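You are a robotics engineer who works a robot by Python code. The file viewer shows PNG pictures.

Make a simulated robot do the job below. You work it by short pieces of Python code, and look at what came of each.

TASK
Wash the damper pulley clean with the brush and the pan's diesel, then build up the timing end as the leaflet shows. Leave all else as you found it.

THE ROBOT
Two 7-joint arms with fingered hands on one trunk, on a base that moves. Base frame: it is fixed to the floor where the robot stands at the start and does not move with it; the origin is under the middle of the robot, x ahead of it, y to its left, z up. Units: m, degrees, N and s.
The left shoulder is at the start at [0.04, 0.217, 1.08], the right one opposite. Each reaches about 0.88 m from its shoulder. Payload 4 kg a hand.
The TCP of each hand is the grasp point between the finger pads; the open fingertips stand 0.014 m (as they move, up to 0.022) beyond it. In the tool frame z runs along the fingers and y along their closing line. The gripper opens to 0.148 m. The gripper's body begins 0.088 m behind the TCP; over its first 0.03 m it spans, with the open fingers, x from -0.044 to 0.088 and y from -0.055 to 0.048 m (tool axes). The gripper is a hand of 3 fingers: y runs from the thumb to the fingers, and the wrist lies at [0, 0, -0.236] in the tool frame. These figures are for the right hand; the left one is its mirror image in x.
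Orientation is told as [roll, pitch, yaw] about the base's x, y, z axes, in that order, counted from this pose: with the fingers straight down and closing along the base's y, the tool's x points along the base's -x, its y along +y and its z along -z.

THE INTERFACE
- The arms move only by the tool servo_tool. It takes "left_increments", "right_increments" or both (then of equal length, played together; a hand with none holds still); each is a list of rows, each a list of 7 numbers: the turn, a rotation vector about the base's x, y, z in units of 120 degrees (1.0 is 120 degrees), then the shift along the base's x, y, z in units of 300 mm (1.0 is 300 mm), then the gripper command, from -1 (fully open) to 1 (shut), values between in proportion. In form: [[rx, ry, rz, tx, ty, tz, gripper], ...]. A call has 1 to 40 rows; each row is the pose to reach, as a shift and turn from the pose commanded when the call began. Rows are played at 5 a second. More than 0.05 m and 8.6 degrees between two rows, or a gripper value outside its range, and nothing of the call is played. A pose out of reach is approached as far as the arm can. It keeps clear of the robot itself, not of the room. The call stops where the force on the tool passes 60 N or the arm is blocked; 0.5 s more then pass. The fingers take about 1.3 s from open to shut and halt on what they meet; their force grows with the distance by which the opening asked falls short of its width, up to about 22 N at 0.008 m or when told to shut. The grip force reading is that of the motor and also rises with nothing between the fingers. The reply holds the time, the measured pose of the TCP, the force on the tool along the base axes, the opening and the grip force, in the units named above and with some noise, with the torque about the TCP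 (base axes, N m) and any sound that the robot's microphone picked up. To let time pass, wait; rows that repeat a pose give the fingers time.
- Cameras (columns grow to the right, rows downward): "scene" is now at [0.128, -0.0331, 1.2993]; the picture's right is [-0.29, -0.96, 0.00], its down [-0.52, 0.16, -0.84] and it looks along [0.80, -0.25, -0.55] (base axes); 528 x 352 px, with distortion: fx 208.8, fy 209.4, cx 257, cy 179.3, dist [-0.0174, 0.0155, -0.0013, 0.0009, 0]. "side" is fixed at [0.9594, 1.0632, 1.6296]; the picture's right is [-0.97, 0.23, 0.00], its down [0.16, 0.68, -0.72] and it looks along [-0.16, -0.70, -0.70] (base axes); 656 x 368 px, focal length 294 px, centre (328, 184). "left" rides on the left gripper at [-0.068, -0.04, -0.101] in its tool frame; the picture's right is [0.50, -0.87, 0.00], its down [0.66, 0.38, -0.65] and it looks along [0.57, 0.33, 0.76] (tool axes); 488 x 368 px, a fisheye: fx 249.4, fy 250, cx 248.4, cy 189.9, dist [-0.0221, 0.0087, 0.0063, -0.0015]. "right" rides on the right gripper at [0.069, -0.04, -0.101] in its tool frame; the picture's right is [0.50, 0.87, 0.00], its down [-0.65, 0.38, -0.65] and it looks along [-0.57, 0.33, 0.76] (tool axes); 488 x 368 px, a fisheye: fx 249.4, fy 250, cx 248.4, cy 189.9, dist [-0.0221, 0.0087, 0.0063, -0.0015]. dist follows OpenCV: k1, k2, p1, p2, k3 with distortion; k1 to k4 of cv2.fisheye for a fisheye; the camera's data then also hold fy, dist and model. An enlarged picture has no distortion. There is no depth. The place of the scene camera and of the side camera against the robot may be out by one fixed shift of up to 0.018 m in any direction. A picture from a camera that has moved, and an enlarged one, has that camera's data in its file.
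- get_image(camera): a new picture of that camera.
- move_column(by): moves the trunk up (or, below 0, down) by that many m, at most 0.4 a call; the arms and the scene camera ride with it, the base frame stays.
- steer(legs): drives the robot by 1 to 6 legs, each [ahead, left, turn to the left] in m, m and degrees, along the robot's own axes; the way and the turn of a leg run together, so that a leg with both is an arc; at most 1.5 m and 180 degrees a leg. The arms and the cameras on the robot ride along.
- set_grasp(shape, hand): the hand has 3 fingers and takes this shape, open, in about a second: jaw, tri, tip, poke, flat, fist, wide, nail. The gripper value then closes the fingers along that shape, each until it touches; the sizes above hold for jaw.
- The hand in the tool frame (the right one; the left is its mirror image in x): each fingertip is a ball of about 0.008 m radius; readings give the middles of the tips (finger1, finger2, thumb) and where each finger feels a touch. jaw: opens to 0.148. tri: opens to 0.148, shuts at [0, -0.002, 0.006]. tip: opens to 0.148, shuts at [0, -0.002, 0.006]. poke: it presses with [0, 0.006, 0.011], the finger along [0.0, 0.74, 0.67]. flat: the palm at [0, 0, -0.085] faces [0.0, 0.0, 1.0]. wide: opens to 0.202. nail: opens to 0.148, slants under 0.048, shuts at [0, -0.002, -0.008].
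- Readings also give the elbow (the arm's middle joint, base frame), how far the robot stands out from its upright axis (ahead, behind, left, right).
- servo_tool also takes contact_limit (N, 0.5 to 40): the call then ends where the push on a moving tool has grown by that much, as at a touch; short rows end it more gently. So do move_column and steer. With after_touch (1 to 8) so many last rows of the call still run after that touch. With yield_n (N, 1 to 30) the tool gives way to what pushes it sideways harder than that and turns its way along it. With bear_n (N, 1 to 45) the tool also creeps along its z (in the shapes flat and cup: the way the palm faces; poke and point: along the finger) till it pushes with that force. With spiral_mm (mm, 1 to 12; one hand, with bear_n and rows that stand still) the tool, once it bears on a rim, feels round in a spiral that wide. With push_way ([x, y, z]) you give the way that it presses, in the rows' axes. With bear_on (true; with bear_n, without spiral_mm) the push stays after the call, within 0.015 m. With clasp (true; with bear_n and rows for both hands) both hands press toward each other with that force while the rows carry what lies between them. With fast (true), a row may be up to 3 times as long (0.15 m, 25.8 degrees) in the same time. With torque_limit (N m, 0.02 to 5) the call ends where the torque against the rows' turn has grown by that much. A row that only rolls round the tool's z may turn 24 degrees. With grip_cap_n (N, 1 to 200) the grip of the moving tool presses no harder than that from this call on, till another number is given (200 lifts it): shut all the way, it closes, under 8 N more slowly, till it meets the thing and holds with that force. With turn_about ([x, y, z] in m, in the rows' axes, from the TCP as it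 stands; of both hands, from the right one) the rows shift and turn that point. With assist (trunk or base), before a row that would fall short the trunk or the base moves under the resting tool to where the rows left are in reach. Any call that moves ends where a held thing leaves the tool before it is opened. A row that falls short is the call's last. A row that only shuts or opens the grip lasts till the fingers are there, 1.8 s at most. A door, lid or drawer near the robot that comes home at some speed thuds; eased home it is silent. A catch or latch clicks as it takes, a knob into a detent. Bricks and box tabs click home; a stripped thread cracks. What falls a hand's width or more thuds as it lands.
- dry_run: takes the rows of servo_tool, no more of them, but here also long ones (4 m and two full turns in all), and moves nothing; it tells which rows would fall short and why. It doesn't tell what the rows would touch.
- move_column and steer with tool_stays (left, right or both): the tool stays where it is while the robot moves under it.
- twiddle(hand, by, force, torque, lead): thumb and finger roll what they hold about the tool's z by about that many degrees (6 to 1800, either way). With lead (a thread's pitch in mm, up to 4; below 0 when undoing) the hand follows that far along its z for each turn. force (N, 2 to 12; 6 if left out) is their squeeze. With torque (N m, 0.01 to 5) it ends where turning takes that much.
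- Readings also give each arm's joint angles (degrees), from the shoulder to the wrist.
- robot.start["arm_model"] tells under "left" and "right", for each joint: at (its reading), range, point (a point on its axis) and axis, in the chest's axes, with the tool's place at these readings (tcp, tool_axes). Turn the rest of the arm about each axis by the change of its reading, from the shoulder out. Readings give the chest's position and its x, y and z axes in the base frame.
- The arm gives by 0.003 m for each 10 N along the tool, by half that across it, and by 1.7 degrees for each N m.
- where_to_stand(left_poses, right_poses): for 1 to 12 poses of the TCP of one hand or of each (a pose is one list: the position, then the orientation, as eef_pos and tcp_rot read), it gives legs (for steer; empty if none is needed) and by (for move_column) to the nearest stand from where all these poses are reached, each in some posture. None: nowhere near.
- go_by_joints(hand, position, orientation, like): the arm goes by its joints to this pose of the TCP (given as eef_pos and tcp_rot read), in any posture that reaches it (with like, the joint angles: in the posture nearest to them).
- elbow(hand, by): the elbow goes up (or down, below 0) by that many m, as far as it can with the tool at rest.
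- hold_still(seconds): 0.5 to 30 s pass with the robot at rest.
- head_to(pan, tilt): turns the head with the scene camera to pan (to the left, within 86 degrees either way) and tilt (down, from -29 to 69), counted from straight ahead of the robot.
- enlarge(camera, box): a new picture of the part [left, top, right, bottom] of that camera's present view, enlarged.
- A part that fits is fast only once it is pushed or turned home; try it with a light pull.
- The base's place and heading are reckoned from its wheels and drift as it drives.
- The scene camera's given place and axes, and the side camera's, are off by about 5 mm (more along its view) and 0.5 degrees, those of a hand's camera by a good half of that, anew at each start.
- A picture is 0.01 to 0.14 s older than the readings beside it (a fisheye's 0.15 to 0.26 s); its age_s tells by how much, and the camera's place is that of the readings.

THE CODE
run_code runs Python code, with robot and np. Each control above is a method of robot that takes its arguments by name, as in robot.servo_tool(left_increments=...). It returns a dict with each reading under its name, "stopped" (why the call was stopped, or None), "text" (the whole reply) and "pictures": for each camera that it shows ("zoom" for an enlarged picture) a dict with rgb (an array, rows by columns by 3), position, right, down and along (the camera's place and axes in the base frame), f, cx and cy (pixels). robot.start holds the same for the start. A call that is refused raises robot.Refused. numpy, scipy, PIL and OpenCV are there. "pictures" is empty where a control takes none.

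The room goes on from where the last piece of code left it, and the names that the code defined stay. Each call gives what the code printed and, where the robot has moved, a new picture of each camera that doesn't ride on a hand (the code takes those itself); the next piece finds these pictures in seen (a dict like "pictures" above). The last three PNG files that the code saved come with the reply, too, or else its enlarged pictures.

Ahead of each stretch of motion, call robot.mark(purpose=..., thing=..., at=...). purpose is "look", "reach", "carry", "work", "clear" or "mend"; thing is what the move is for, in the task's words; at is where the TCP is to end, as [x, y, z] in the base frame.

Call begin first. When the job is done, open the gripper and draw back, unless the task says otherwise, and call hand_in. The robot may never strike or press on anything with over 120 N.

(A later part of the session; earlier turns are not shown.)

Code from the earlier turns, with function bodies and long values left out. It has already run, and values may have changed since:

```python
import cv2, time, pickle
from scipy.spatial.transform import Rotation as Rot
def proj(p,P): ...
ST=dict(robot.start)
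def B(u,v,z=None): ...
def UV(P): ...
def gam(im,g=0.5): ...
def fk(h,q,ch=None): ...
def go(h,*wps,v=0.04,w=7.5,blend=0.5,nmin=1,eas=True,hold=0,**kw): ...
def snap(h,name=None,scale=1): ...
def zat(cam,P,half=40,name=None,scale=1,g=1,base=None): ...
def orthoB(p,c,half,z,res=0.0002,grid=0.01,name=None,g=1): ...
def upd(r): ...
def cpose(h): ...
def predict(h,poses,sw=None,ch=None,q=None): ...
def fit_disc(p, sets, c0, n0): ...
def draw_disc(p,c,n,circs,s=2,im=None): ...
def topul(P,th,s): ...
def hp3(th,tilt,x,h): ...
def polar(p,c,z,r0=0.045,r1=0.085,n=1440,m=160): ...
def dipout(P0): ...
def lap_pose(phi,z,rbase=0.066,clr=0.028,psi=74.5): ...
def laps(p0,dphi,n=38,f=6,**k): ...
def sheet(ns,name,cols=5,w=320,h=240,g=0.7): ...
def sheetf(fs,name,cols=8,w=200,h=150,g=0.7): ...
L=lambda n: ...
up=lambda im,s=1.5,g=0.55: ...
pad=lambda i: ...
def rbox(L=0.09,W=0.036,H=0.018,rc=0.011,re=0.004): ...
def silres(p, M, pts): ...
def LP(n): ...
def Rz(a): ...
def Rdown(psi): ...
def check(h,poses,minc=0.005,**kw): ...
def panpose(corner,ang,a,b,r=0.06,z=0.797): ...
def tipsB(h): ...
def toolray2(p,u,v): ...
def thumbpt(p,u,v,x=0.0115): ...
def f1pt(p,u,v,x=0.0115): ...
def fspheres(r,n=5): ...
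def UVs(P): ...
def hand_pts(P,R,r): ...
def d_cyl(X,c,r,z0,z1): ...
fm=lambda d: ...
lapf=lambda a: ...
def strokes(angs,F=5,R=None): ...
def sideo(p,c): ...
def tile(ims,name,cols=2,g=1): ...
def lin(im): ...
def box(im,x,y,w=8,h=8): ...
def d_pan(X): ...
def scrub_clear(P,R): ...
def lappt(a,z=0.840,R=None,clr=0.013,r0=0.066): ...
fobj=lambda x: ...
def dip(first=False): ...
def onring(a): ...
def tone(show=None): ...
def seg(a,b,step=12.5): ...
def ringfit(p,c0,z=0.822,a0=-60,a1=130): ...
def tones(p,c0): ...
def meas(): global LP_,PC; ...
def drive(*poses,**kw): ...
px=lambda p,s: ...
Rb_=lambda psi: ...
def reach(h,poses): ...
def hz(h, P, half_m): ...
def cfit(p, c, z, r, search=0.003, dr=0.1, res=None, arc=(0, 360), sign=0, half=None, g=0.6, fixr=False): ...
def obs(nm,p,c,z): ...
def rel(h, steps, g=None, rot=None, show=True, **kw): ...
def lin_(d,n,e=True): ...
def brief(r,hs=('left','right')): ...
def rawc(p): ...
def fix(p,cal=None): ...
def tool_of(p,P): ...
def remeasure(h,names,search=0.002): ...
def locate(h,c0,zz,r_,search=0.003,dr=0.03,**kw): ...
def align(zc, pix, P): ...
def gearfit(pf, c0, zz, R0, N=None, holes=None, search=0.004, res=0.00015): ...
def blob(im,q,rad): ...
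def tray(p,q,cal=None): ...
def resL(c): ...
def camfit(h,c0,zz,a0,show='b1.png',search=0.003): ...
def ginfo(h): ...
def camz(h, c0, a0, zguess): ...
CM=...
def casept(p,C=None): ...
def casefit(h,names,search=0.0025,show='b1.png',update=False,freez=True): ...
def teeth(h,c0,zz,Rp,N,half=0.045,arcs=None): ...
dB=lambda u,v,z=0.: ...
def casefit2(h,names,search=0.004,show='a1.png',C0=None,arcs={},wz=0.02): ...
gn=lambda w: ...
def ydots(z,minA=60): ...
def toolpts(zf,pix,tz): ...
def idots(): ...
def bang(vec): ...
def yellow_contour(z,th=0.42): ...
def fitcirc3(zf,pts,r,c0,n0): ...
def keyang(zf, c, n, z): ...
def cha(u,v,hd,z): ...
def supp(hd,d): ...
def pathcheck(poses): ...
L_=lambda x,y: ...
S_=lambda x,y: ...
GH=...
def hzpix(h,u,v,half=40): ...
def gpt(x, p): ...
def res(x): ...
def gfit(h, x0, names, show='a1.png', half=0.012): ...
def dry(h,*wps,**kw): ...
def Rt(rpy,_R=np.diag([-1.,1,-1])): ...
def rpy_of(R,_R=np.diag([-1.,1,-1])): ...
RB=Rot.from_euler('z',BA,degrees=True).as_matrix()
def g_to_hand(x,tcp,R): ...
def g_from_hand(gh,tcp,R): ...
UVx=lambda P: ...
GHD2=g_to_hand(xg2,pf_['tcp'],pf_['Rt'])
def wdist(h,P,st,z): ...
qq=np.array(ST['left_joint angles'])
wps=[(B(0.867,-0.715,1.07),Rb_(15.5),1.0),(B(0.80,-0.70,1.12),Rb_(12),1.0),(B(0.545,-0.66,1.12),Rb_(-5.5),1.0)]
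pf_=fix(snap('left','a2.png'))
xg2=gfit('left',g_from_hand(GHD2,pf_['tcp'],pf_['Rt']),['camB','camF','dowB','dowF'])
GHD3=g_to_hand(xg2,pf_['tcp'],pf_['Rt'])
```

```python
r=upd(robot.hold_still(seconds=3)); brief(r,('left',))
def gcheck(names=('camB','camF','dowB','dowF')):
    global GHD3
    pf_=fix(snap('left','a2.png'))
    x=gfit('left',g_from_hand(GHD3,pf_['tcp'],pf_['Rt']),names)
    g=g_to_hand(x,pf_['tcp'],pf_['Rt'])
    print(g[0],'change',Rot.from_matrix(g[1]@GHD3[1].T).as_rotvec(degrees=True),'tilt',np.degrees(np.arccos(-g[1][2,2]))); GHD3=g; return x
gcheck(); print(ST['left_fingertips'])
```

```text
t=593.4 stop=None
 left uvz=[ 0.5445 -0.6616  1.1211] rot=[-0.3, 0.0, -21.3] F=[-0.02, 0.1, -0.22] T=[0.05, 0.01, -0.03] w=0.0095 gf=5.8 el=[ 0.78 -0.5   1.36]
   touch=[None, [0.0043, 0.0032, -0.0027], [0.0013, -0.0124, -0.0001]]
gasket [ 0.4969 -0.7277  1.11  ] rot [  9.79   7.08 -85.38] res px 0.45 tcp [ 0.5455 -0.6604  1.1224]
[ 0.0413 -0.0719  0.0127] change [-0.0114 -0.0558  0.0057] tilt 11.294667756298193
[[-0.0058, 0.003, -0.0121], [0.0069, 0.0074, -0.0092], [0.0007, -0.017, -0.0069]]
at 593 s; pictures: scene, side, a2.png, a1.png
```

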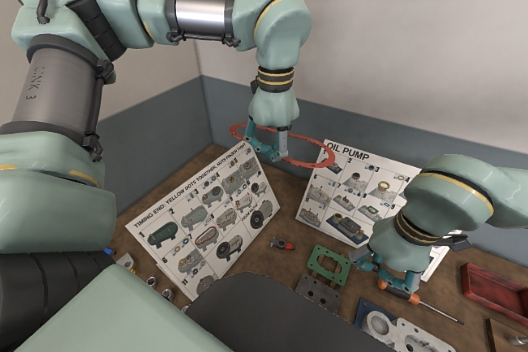

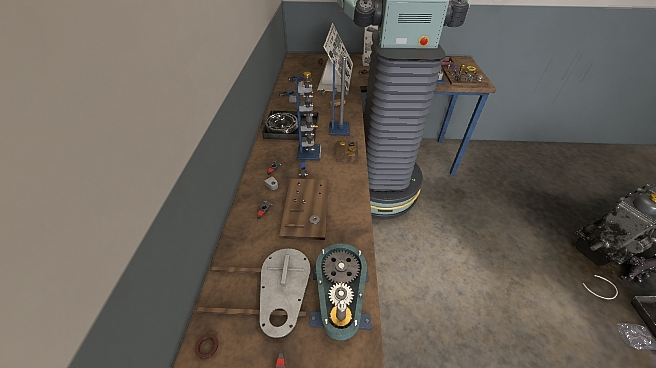

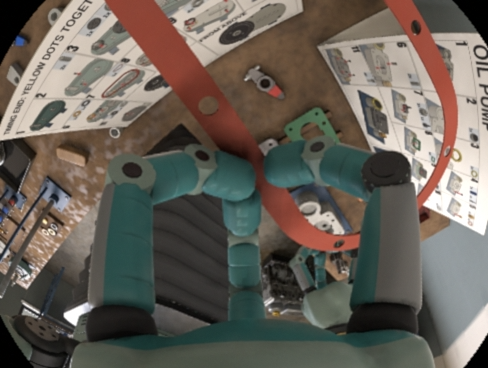

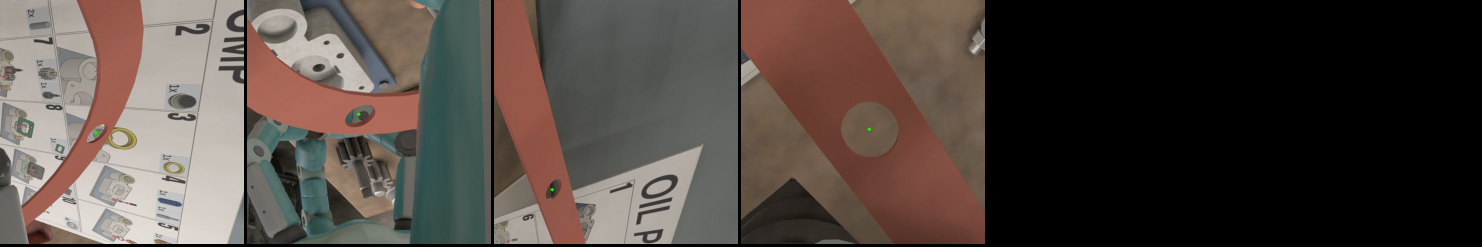

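```python
robot.mark(purpose='carry',thing='red gasket',at=[float(x) for x in B(0.553,0.89,0.84)])
r=drive((0.205,0.08,-88),(0.14,0.52,-88),(0.11,0.72,-20))
gcheck(); print(ST['left_fingertips'])
```

```text
t=601.0 stop=None
 left uvz=[0.5989 0.7457 1.1207] rot=[-0.1, 0.0, 45.1] F=[0.2, -0.2, 0.3] T=[0.02, 0.02, -0.03] w=0.0095 gf=5.8 el=[0.55 1.03 1.36]
   touch=[None, [0.0046, 0.0032, -0.0036], [0.0019, -0.0122, 0.0001]]
 right uvz=[0.4372 0.5057 0.9797] rot=[-0.2, 0.0, 50.8] F=[-0.9, 0.7, -1.4] T=[-0.01, 0.04, 0.02] w=0.0152 gf=6.5 el=[0.34 0.25 1.25]
   touch=[[0.0068, 0.0036, -0.002], [-0.0089, 0.0031, -0.0011], [-0.0038, -0.0111, -0.0018]]
stand uv [0.1198 0.7101] hd -21.0 chest z 1.2243
gasket [0.6424 0.6747 1.1089] rot [  3.86  10.53 -19.08] res px 0.44 tcp [0.5998 0.7459 1.1214]
[ 0.041  -0.0721  0.0127] change [-0.0725  0.2184 -0.0851] tilt 11.366268883699998
[[-0.0058, 0.003, -0.0121], [0.0067, 0.0075, -0.0088], [0.0007, -0.017, -0.0069]]
at 601 s; pictures: scene, side, a2.png, a1.png
```

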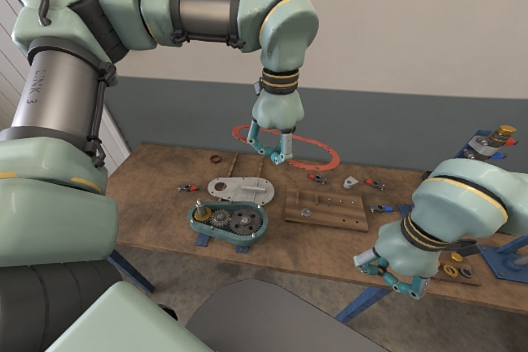

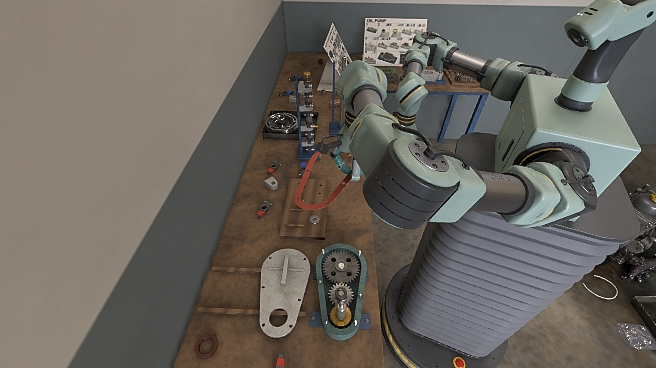

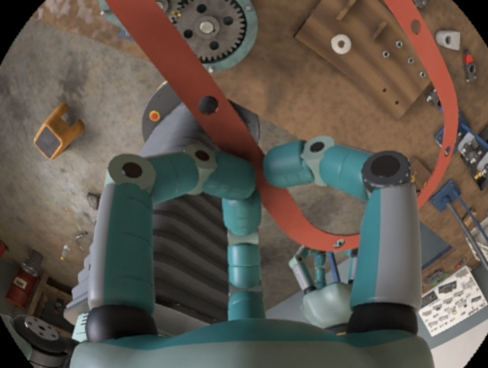

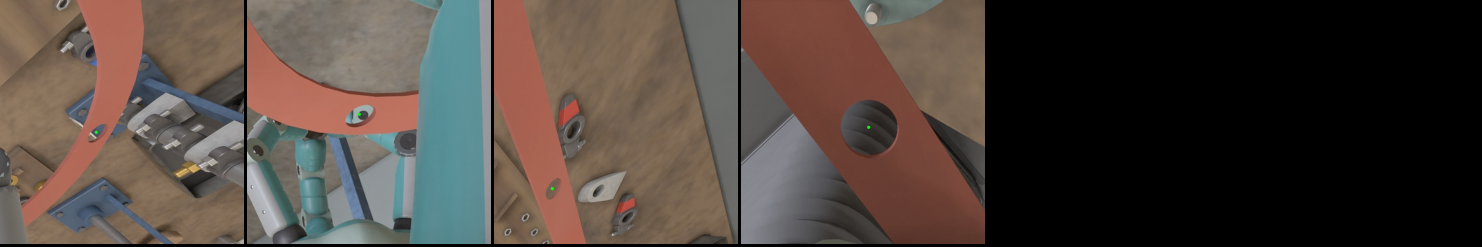

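```python
z=zat('scene',B(0.62,0.89,0.83),half=(60,40))
orthoB(z,(0.615,0.89),(0.11,0.17),0.829+0.0145,res=0.0004,grid=0.02,name='a1.png',g=0.7)
pl=fix(snap('left')); orthoB(pl,(0.615,0.89),(0.11,0.17),0.829,res=0.0004,grid=0.02,name='a2.png',g=0.7)
```

```text
at 601 s; pictures: a1.png, a2.png
```

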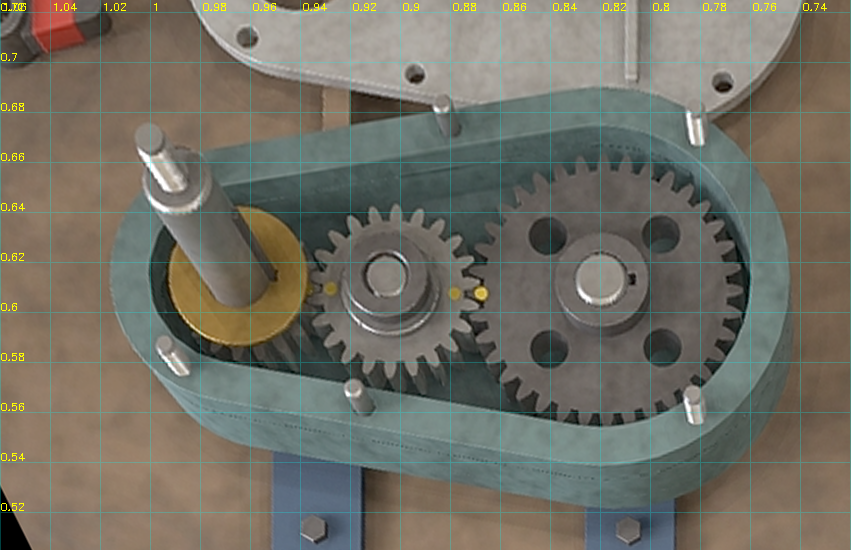

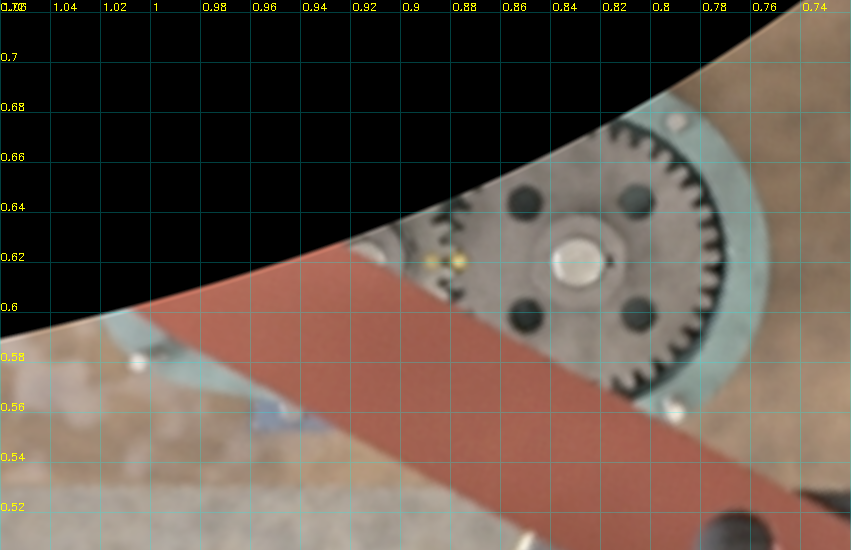

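```python
def hand_for(x,gh):
    R=RB@Rot.from_rotvec(x[3:]).as_matrix()@gh[1].T
    return B(*x[:3])-R@gh[0],R
CASE=dict(c=np.array([0.619,0.829]),a=89.8,z=0.8285)
Ph,Rh=hand_for(np.r_[0.619,0.829,0.925,0,0,np.radians(-0.2)],GHD3); print(UV(Ph),rpy_of(Rh))
wps=[(Ph+[0,0,0.05],Rh,1.0),(Ph,Rh,1.0)]
q=predict('left',[(a,b) for a,b,_ in wps]+[(Ph-[0,0,0.095],Rh)])
r=go('left',*wps,v=0.025,hold=4)
gcheck()
```

```text
[0.5546 0.8827 0.9233] [-11.3661  -0.067   63.9794]
[0.5546 0.8827 0.9733] q [ 112.   70. -122.  143. -133.   91.   57.] err 0.000 sw 12 el [0.49 1.16 1.27] (np.float64(0.245), 'hand-bench')
[0.5546 0.8827 0.9233] q [  93.   71. -112.  141. -143.   91.   58.] err 0.000 sw 12 el [0.49 1.16 1.22] (np.float64(0.195), 'hand-bench')
[0.5546 0.8827 0.8283] q [  63.   68.  -96.  133. -157.   87.   58.] err 0.000 sw 12 el [0.49 1.16 1.15] (np.float64(0.1), 'hand-bench')
t=604.3 stop=None
 left uvz=[0.5558 0.882  0.9231] rot=[-11.5, 0.2, 64.0] F=[0.19, -0.08, -0.28] T=[0.03, 0.06, 0.01] w=0.0095 gf=5.9 el=[0.49 1.16 1.24]
   touch=[None, [0.0044, 0.0033, -0.004], [0.0024, -0.0131, -0.0008]]
gasket [0.6185 0.8297 0.925 ] rot [-0.41  0.79 -0.06] res px 0.41 tcp [0.5538 0.8831 0.924 ]
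[ 0.0405 -0.0722  0.0136] change [-0.8599  0.4149 -0.343 ] tilt 12.236566074807676
at 604 s; pictures: scene, side, a2.png, a1.png
```

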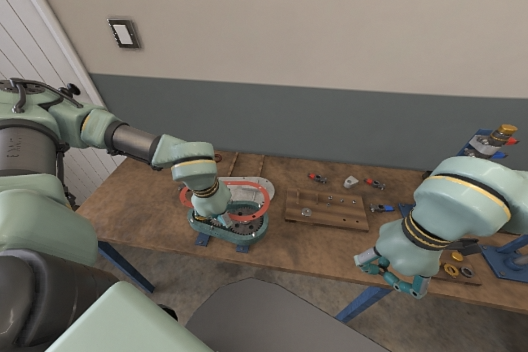

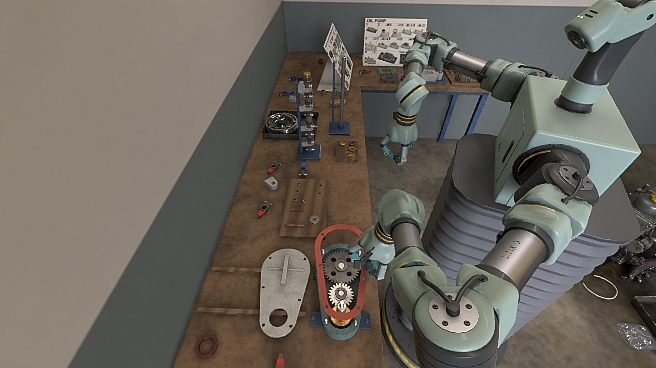

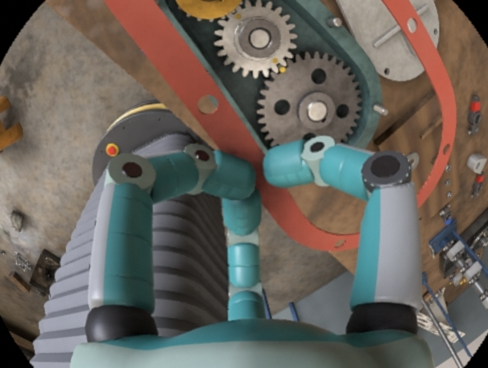

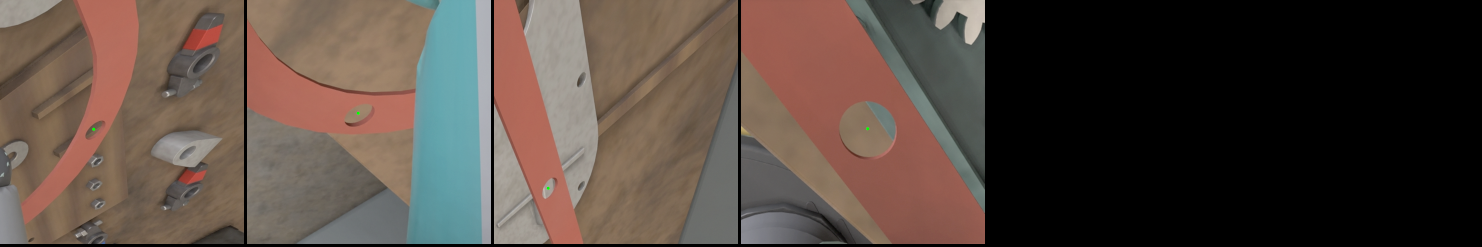

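```python
C1=casefit2('left',['cam','idler','dowB','stBR'],search=0.005,C0=CASE)
print(C1)
```

```text
case [0.6174 0.8305] a 89.79 z 0.8296 res mm [0.59 0.62 1.33 0.29] tcp [0.5538 0.8831 0.924 ]
{'c': array([0.6174, 0.8305]), 'a': np.float64(89.78559602777612), 'z': np.float64(0.8295949064716376), 'tcp': array([0.7697, 0.703 , 0.924 ]), 'Rt': array([[-0.4404, -0.8797,  0.1793],
       [-0.8978,  0.4315, -0.0881],
       [ 0.0001, -0.1998, -0.9798]])}
at 604 s; pictures: a1.png
```

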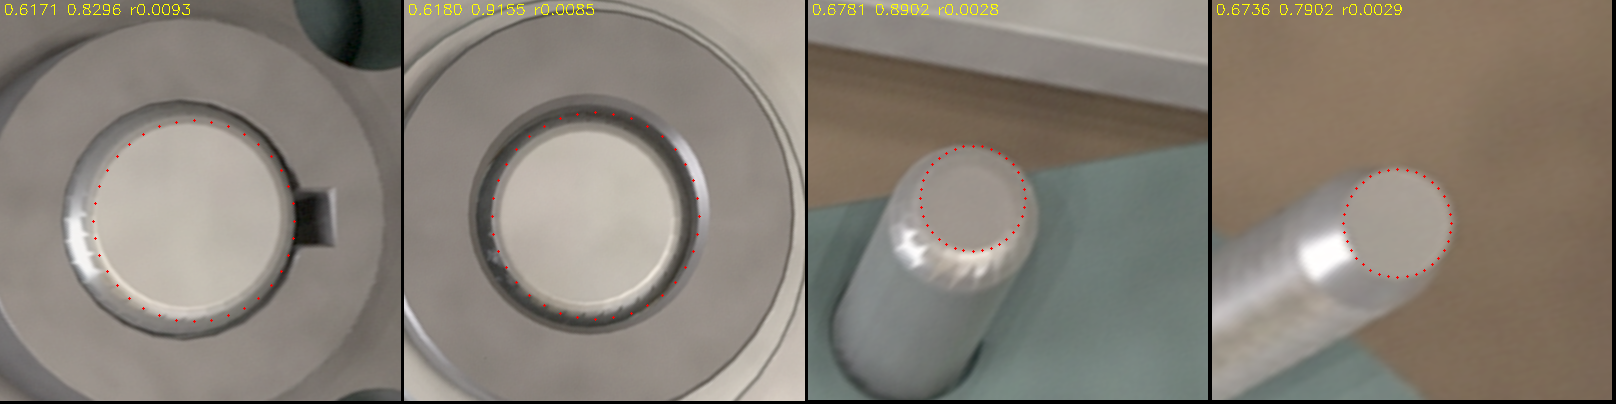

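```python
CASE=dict(c=C1['c'],a=C1['a'],z=C1['z'])
Ph,Rh=hand_for(np.r_[CASE['c'][0],CASE['c'][1]-0.0005,0.850,0,0,np.radians(CASE['a']-90)],GHD3)
r=go('left',(Ph,Rh,1.0),v=0.015,hold=4)
xg=gcheck()
MAP={'camB':'stBR','camF':'stFR','crB':'stBL','crF':'stFL','dowB':'dowB','dowF':'dowF'}
def gviews(names,cam='left',half=0.011,sz=(488,368)):
    out=[]
    for k in names:
        P=casept(CM[MAP[k]][0])
        if cam in('left','right'): z=hz(cam,P,half)
        else: z=zat(cam,P+[0,0,0.0145],half=(14,11))
        im=cv2.resize(z['rgb'],sz,interpolation=cv2.INTER_CUBIC); cv2.putText(im,k,(4,16),0,0.6,(255,255,0),1); out.append(im)
    return out
tile(gviews(['dowF','dowB','camB','camF']),'a1.png',2,g=0.7)
z=zat('side',B(0.615,0.89,0.86),half=(55,55),name='a3.png',scale=1.5,g=0.7)
```

```text
t=606.6 stop=None
 left uvz=[0.5528 0.8836 0.848 ] rot=[-12.3, -0.3, 63.6] F=[-0.01, 0.21, -0.2] T=[0.02, -0.01, -0.01] w=0.0095 gf=5.6 el=[0.51 1.14 1.2 ]
   touch=[None, [0.0042, 0.0032, -0.0043], [0.0025, -0.0125, 0.0]]
gasket [0.6174 0.8302 0.8503] rot [-0.16  0.21 -0.29] res px 0.34 tcp [0.5529 0.8838 0.8486]
[ 0.0404 -0.0721  0.0138] change [-0.2684  0.0433 -0.0607] tilt 12.506645233915435
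at 607 s; pictures: scene, side, a2.png, a1.png, a3.png
```

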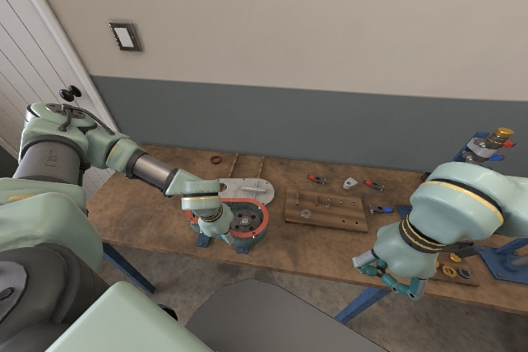

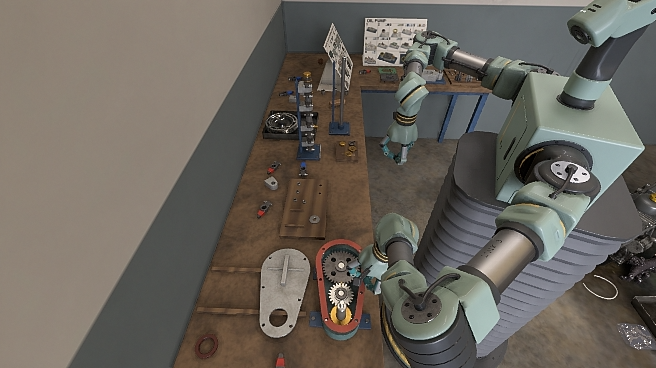

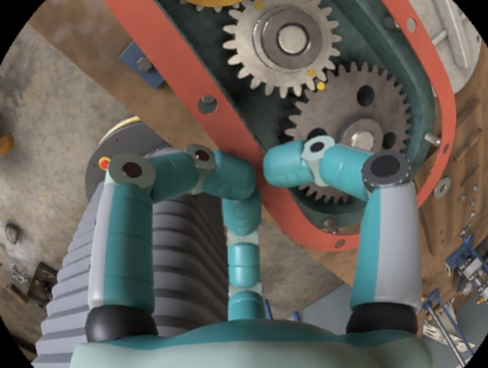

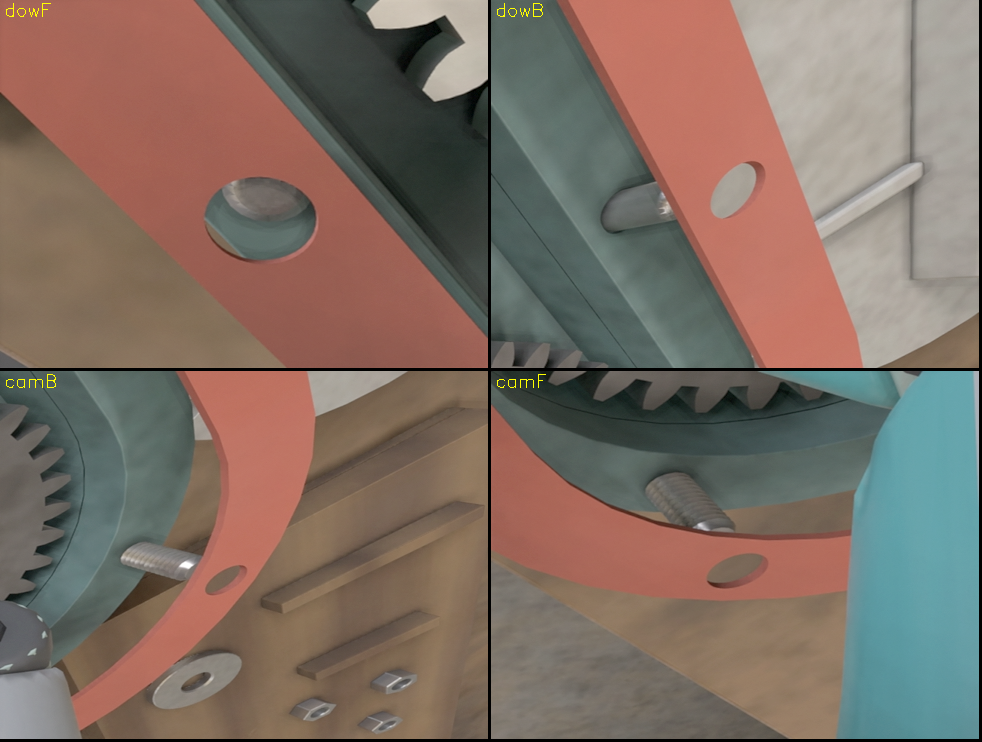

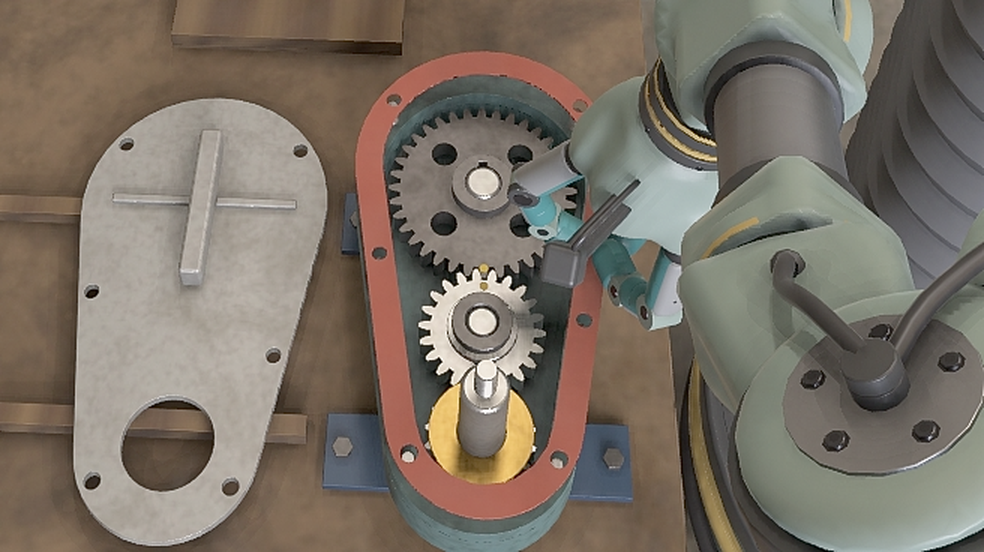

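```python
def vcut(z,P,hw=0.009,lo=-0.024,hi=0.007,res=0.00006,lab='',g=0.7):
    d=(P-np.array(z['position']))*[1,1,0]; d/=np.linalg.norm(d); e=np.array([d[1],-d[0],0])
    ss=np.arange(-hw,hw,res); ts=np.arange(hi,lo,-res); T_,S_=np.meshgrid(ts,ss,indexing='ij')
    Q=P+S_.reshape(-1,1)*e+T_.reshape(-1,1)*[0,0,1]
    uv=proj(z,Q).reshape(T_.shape+(2,)).astype(np.float32); im=gam(cv2.remap(np.ascontiguousarray(z['rgb']),uv[...,0],uv[...,1],cv2.INTER_CUBIC),g)
    ov=im.copy()
    for s_ in np.arange(-0.008,0.0081,0.002): cv2.line(ov,(int(round((s_+hw)/res)),0),(int(round((s_+hw)/res)),im.shape[0]),(0,255,255) if abs(s_)>1e-5 else(255,255,0),1)
    im=cv2.addWeighted(ov,0.3,im,0.7,0); eb=UVx(e); cv2.putText(im,'%s e=(%.2f,%.2f)'%(lab,eb[0],eb[1]),(3,14),0,0.5,(255,255,0),1); return im
ims=[]
for k in['dowF','dowB','camB','camF']:
    P=gpt(xg,GH[k]); ims.append(vcut(fix(hz('left',P-[0,0,0.008],0.016)),P,lab=k))
tile(ims,'a1.png',4)
ims=[]
for k in['crB','crF','camB','camF']:
    P=gpt(xg,GH[k]); z=zat('side',P+[0,0,0.0145],half=(14,11)); ims.append(cv2.resize(z['rgb'],(448,352),interpolation=cv2.INTER_CUBIC))
tile(ims,'a2.png',4,g=0.7)
ims=[]
for k in['crB','crF','camB','camF']:
    P=gpt(xg,GH[k]); z=zat('scene',P+[0,0,0.0145],half=(14,11)); ims.append(cv2.resize(z['rgb'],(448,352),interpolation=cv2.INTER_CUBIC))
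tile(ims,'a3.png',4,g=0.7)
```

```text
at 607 s; pictures: a1.png, a2.png, a3.png
```

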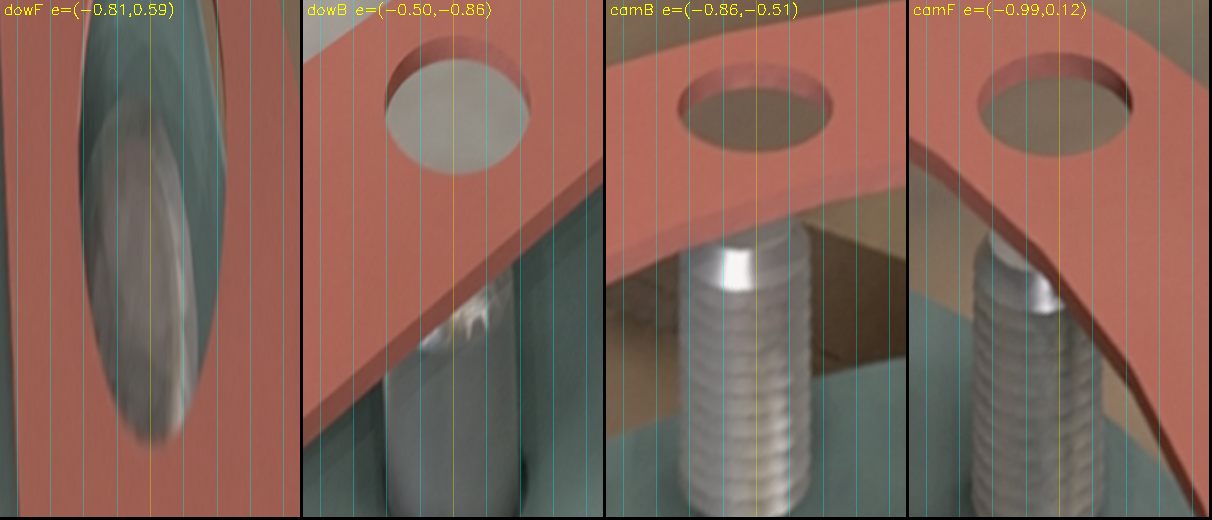

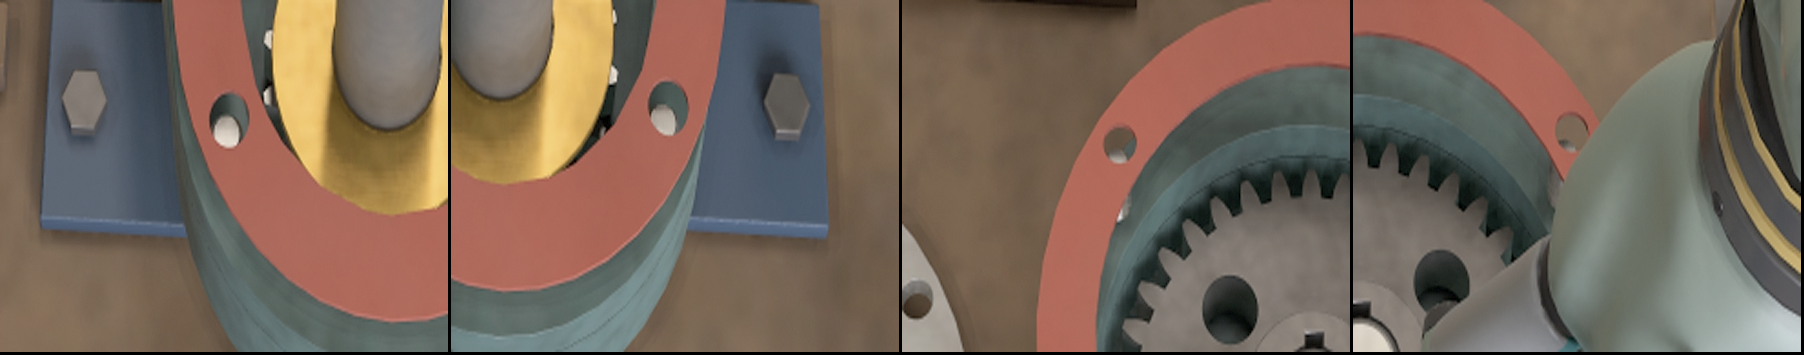

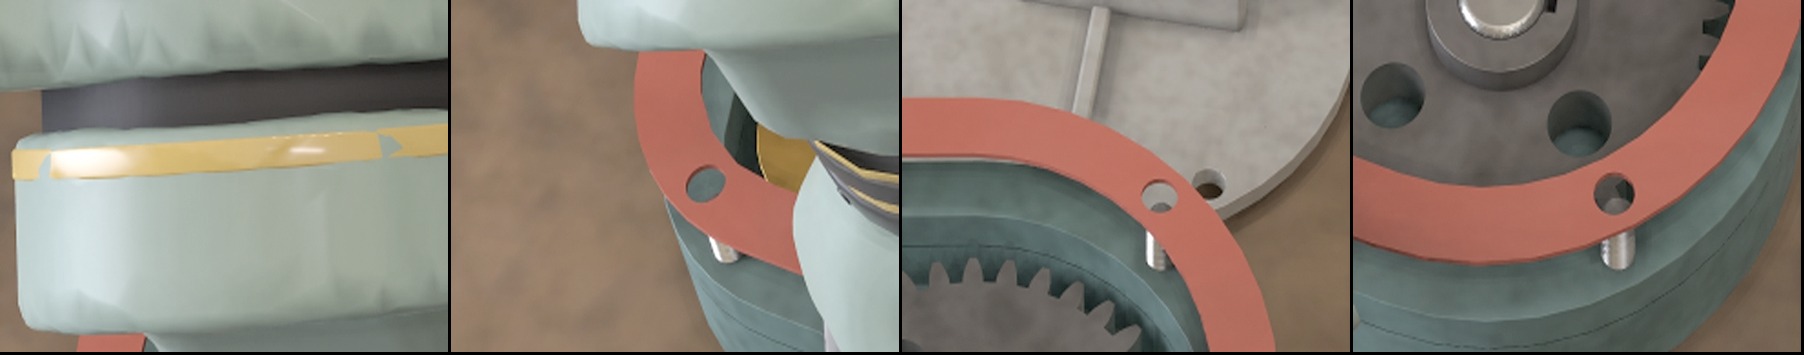

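```python
d=B(0.00093,-0.0003,-0.003)
r=rel('left',[d*0.5,d,d,d,d])
def glook(dz=0):
    global xg
    pf_=fix(snap('left')); xg=g_from_hand(GHD3,pf_['tcp'],pf_['Rt']); print(xg[:3],np.degrees(xg[3:]))
    ims=[]
    for k in['dowF','dowB','camB','camF']:
        P=gpt(xg,GH[k]); ims.append(vcut(fix(hz('left',P-[0,0,0.004],0.016)),P,lab=k,lo=-0.02,hi=0.012))
    tile(ims,'a1.png',4)
    ims=[]
    for k in['crB','crF','camB','dowB']:
        P=gpt(xg,GH[k]); z=zat('side',P+[0,0,0.0145],half=(14,11)); ims.append(cv2.resize(z['rgb'],(448,352),interpolation=cv2.INTER_CUBIC))
    tile(ims,'a2.png',4,g=0.7)
glook()
```

```text
t=607.7 stop=None
 left uvz=[0.5539 0.8817 0.8443] rot=[-12.4, -0.5, 63.6] F=[0.29, 0.29, 0.1] T=[0.02, -0.02, -0.02] w=0.0095 gf=5.8 el=[0.51 1.14 1.2 ]
   touch=[None, [0.0038, 0.0034, -0.0034], [0.0035, -0.0128, -0.0005]]
[0.617  0.8294 0.8476] [-0.1489  0.1757 -0.3694]
at 608 s; pictures: scene, side, a1.png, a2.png
```

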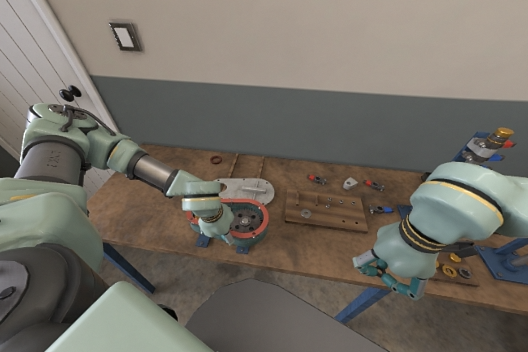

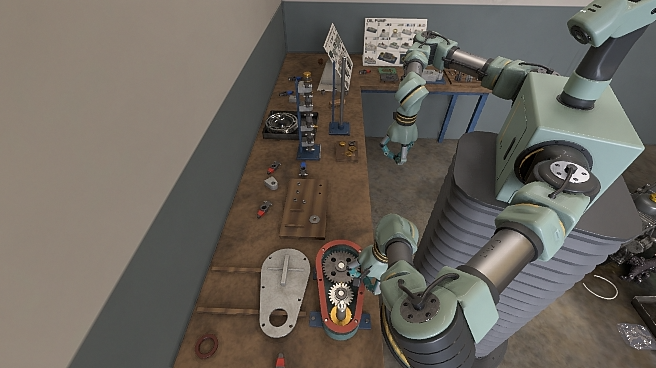

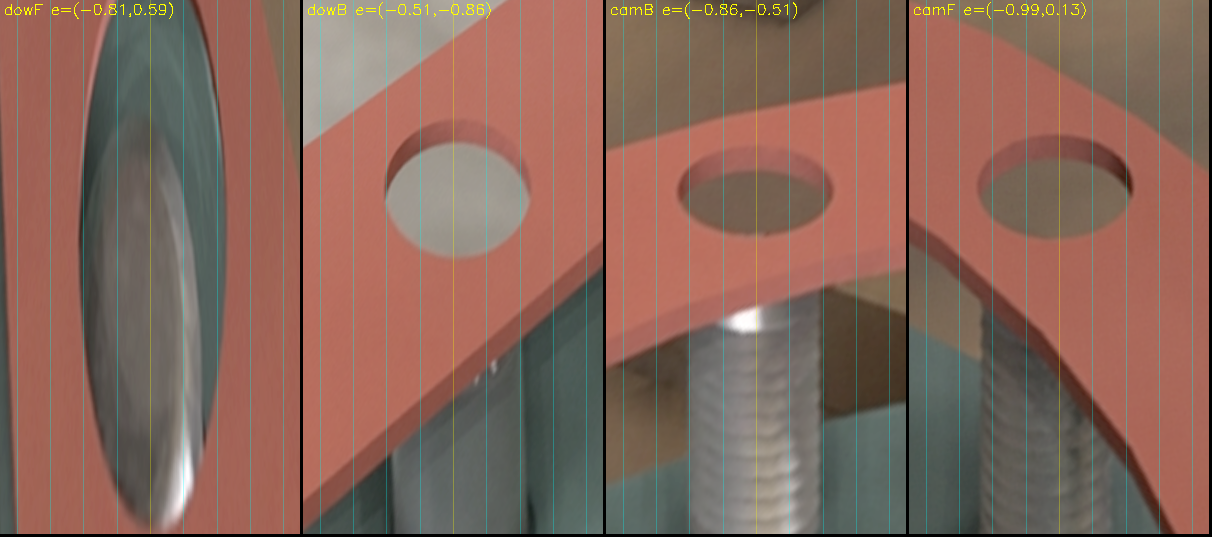

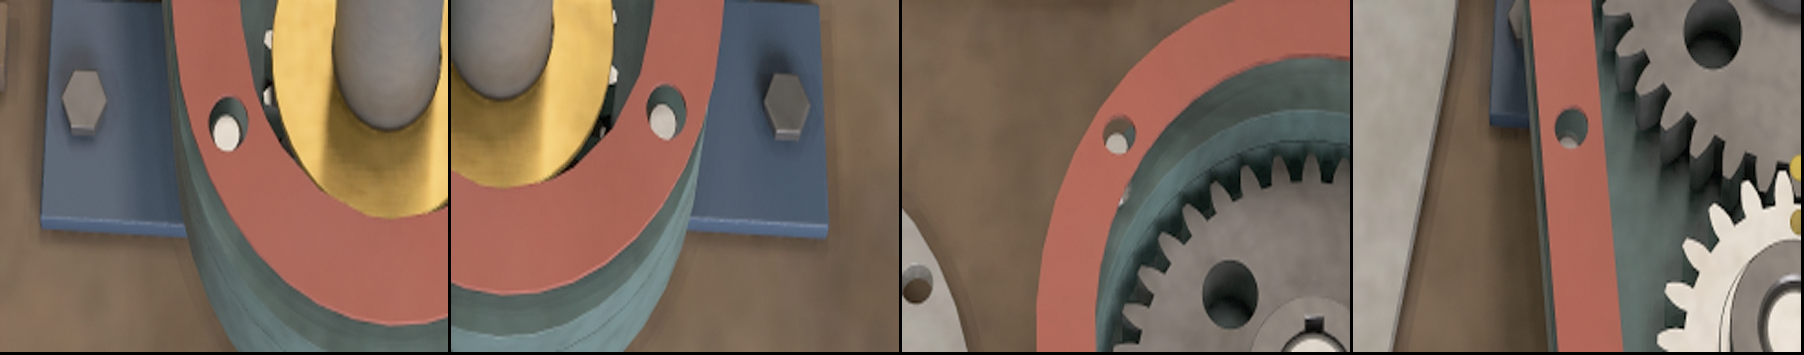

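```python
d=B(0.0004,-0.00045,0); zz=np.array([0,0,-1.])
r=rel('left',[d,d+zz*0.001,d+zz*0.0022,d+zz*0.0034,d+zz*0.0046,d+zz*0.0046,d+zz*0.0046,d+zz*0.0046],contact_limit=2.0)
glook()
```

```text
t=609.5 stop=None
 left uvz=[0.5532 0.8839 0.84  ] rot=[-12.4, -0.3, 63.5] F=[0.3, 0.23, -0.08] T=[0.01, 0.01, 0.02] w=0.0095 gf=5.6 el=[0.51 1.14 1.2 ]
   touch=[None, [0.0034, 0.003, -0.0042], [0.0028, -0.0131, -0.0001]]
[0.6176 0.8315 0.8425] [-0.162   0.1763 -0.3456]
at 610 s; pictures: scene, side, a1.png, a2.png
```

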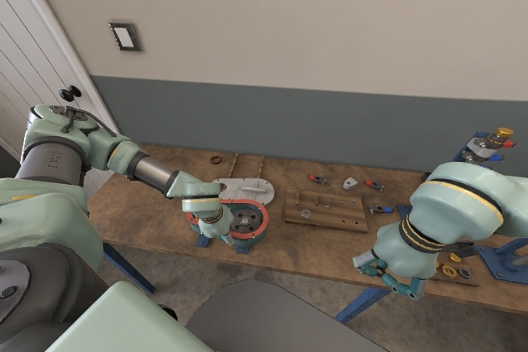

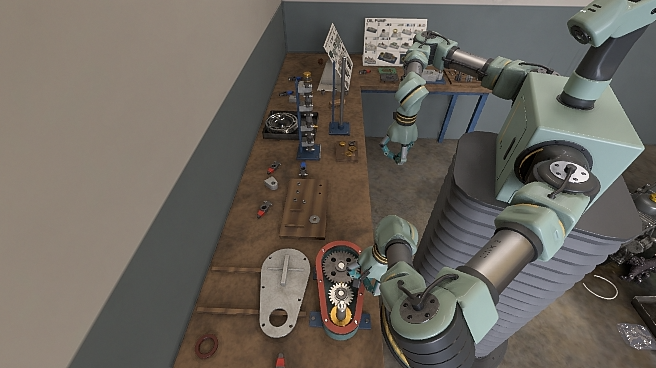

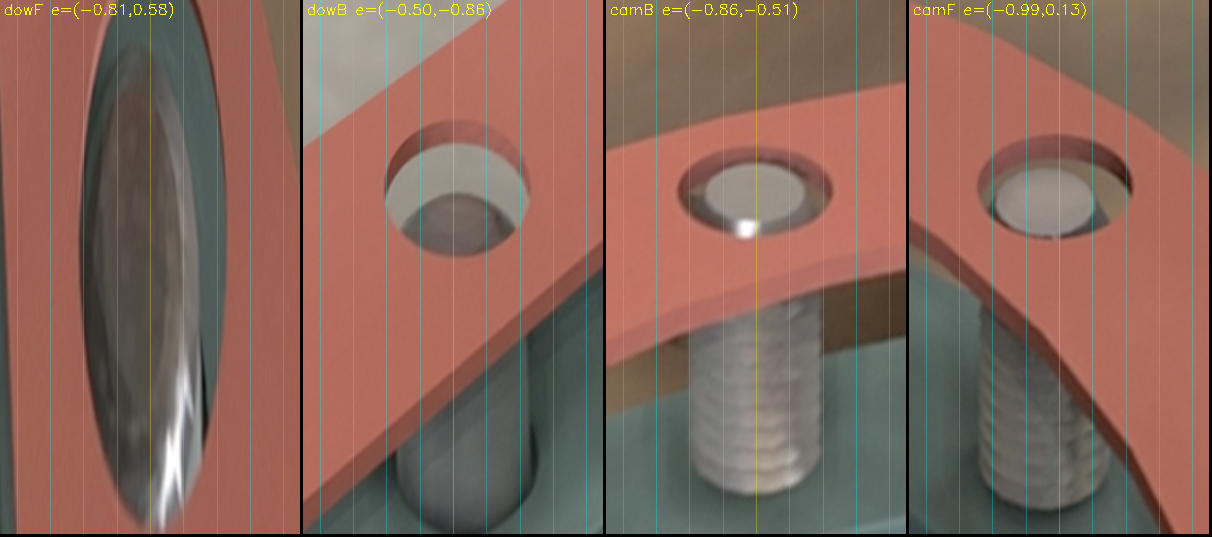

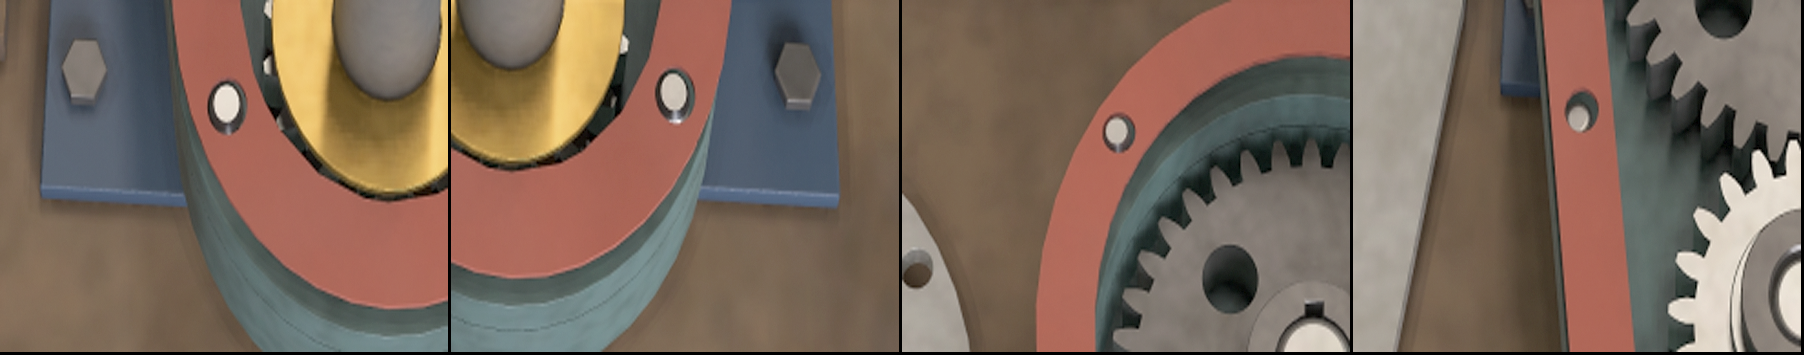

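```python
d=B(0.0004,-0.0005,0)
r=rel('left',[d+zz*0.0005,d+zz*0.0017,d+zz*0.003,d+zz*0.0043,d+zz*0.0056,d+zz*0.0056,d+zz*0.0056,d+zz*0.0056],contact_limit=2.0)
glook()
```

```text
t=611.3 stop=None
 left uvz=[0.5543 0.8832 0.835 ] rot=[-12.3, -0.4, 63.6] F=[0.03, -0.22, -0.42] T=[-0.03, 0.0, 0.01] w=0.0095 gf=5.9 el=[0.51 1.14 1.2 ]
   touch=[None, [0.0038, 0.0039, -0.004], [0.003, -0.0134, 0.0004]]
[0.6185 0.8285 0.8379] [-0.3043  0.2615 -0.2942]
at 611 s; pictures: scene, side, a1.png, a2.png
```

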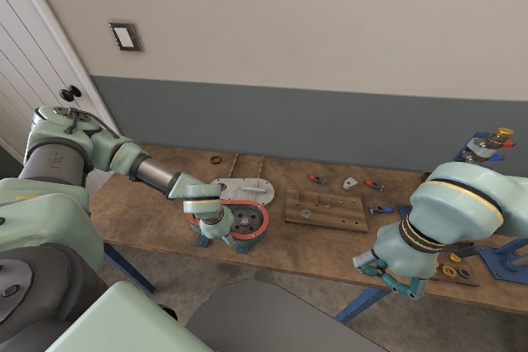

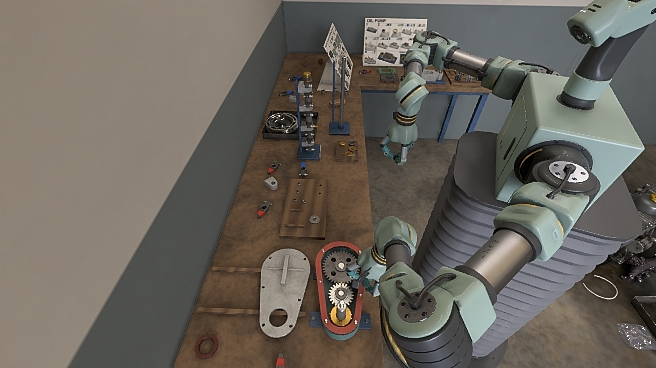

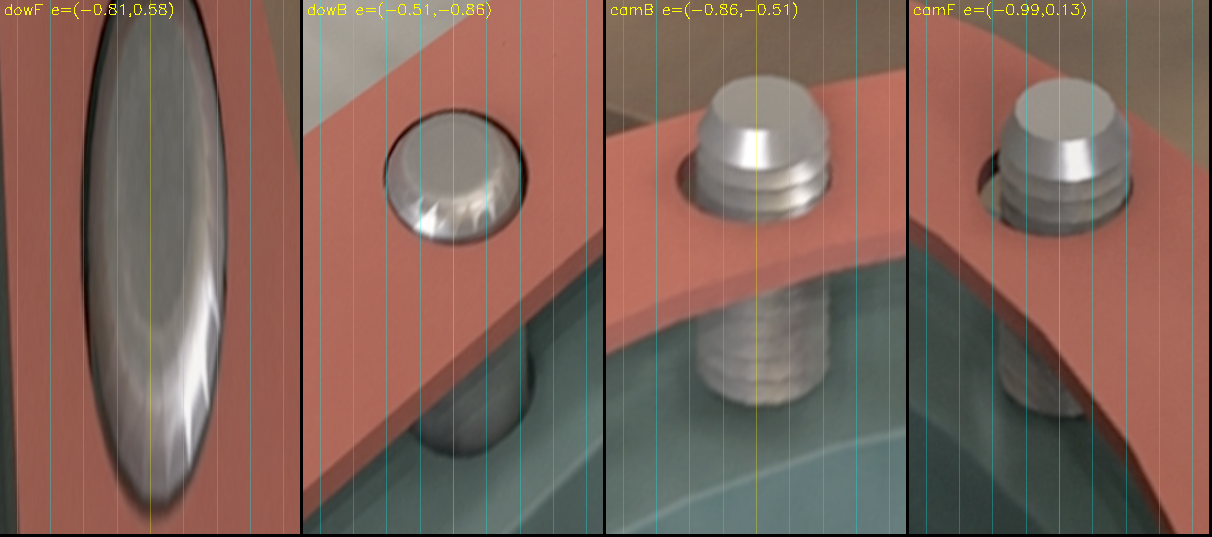

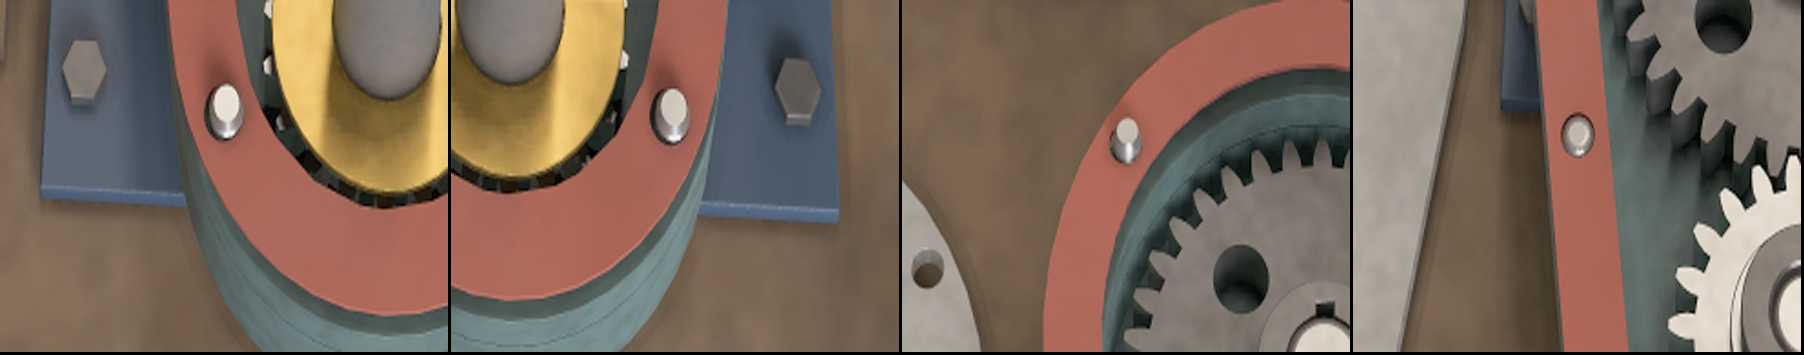

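```python
d=B(-0.0002,0.0,0)
r=rel('left',[d+zz*s for s in(0.0012,0.0024,0.0036,0.0048,0.006,0.0072,0.0084,0.0084,0.0084,0.0084)],contact_limit=2.0)
glook()
```

```text
t=613.5 stop=None
 left uvz=[0.5546 0.8803 0.8275] rot=[-12.3, -0.4, 63.6] F=[0.04, -0.21, -0.35] T=[0.01, 0.06, -0.02] w=0.0095 gf=5.9 el=[0.51 1.14 1.19]
   touch=[None, [0.0042, 0.0031, -0.0041], [0.0028, -0.0132, 0.0002]]
[0.6184 0.8302 0.8293] [-0.1069  0.2543 -0.4064]
at 614 s; pictures: scene, side, a1.png, a2.png
```

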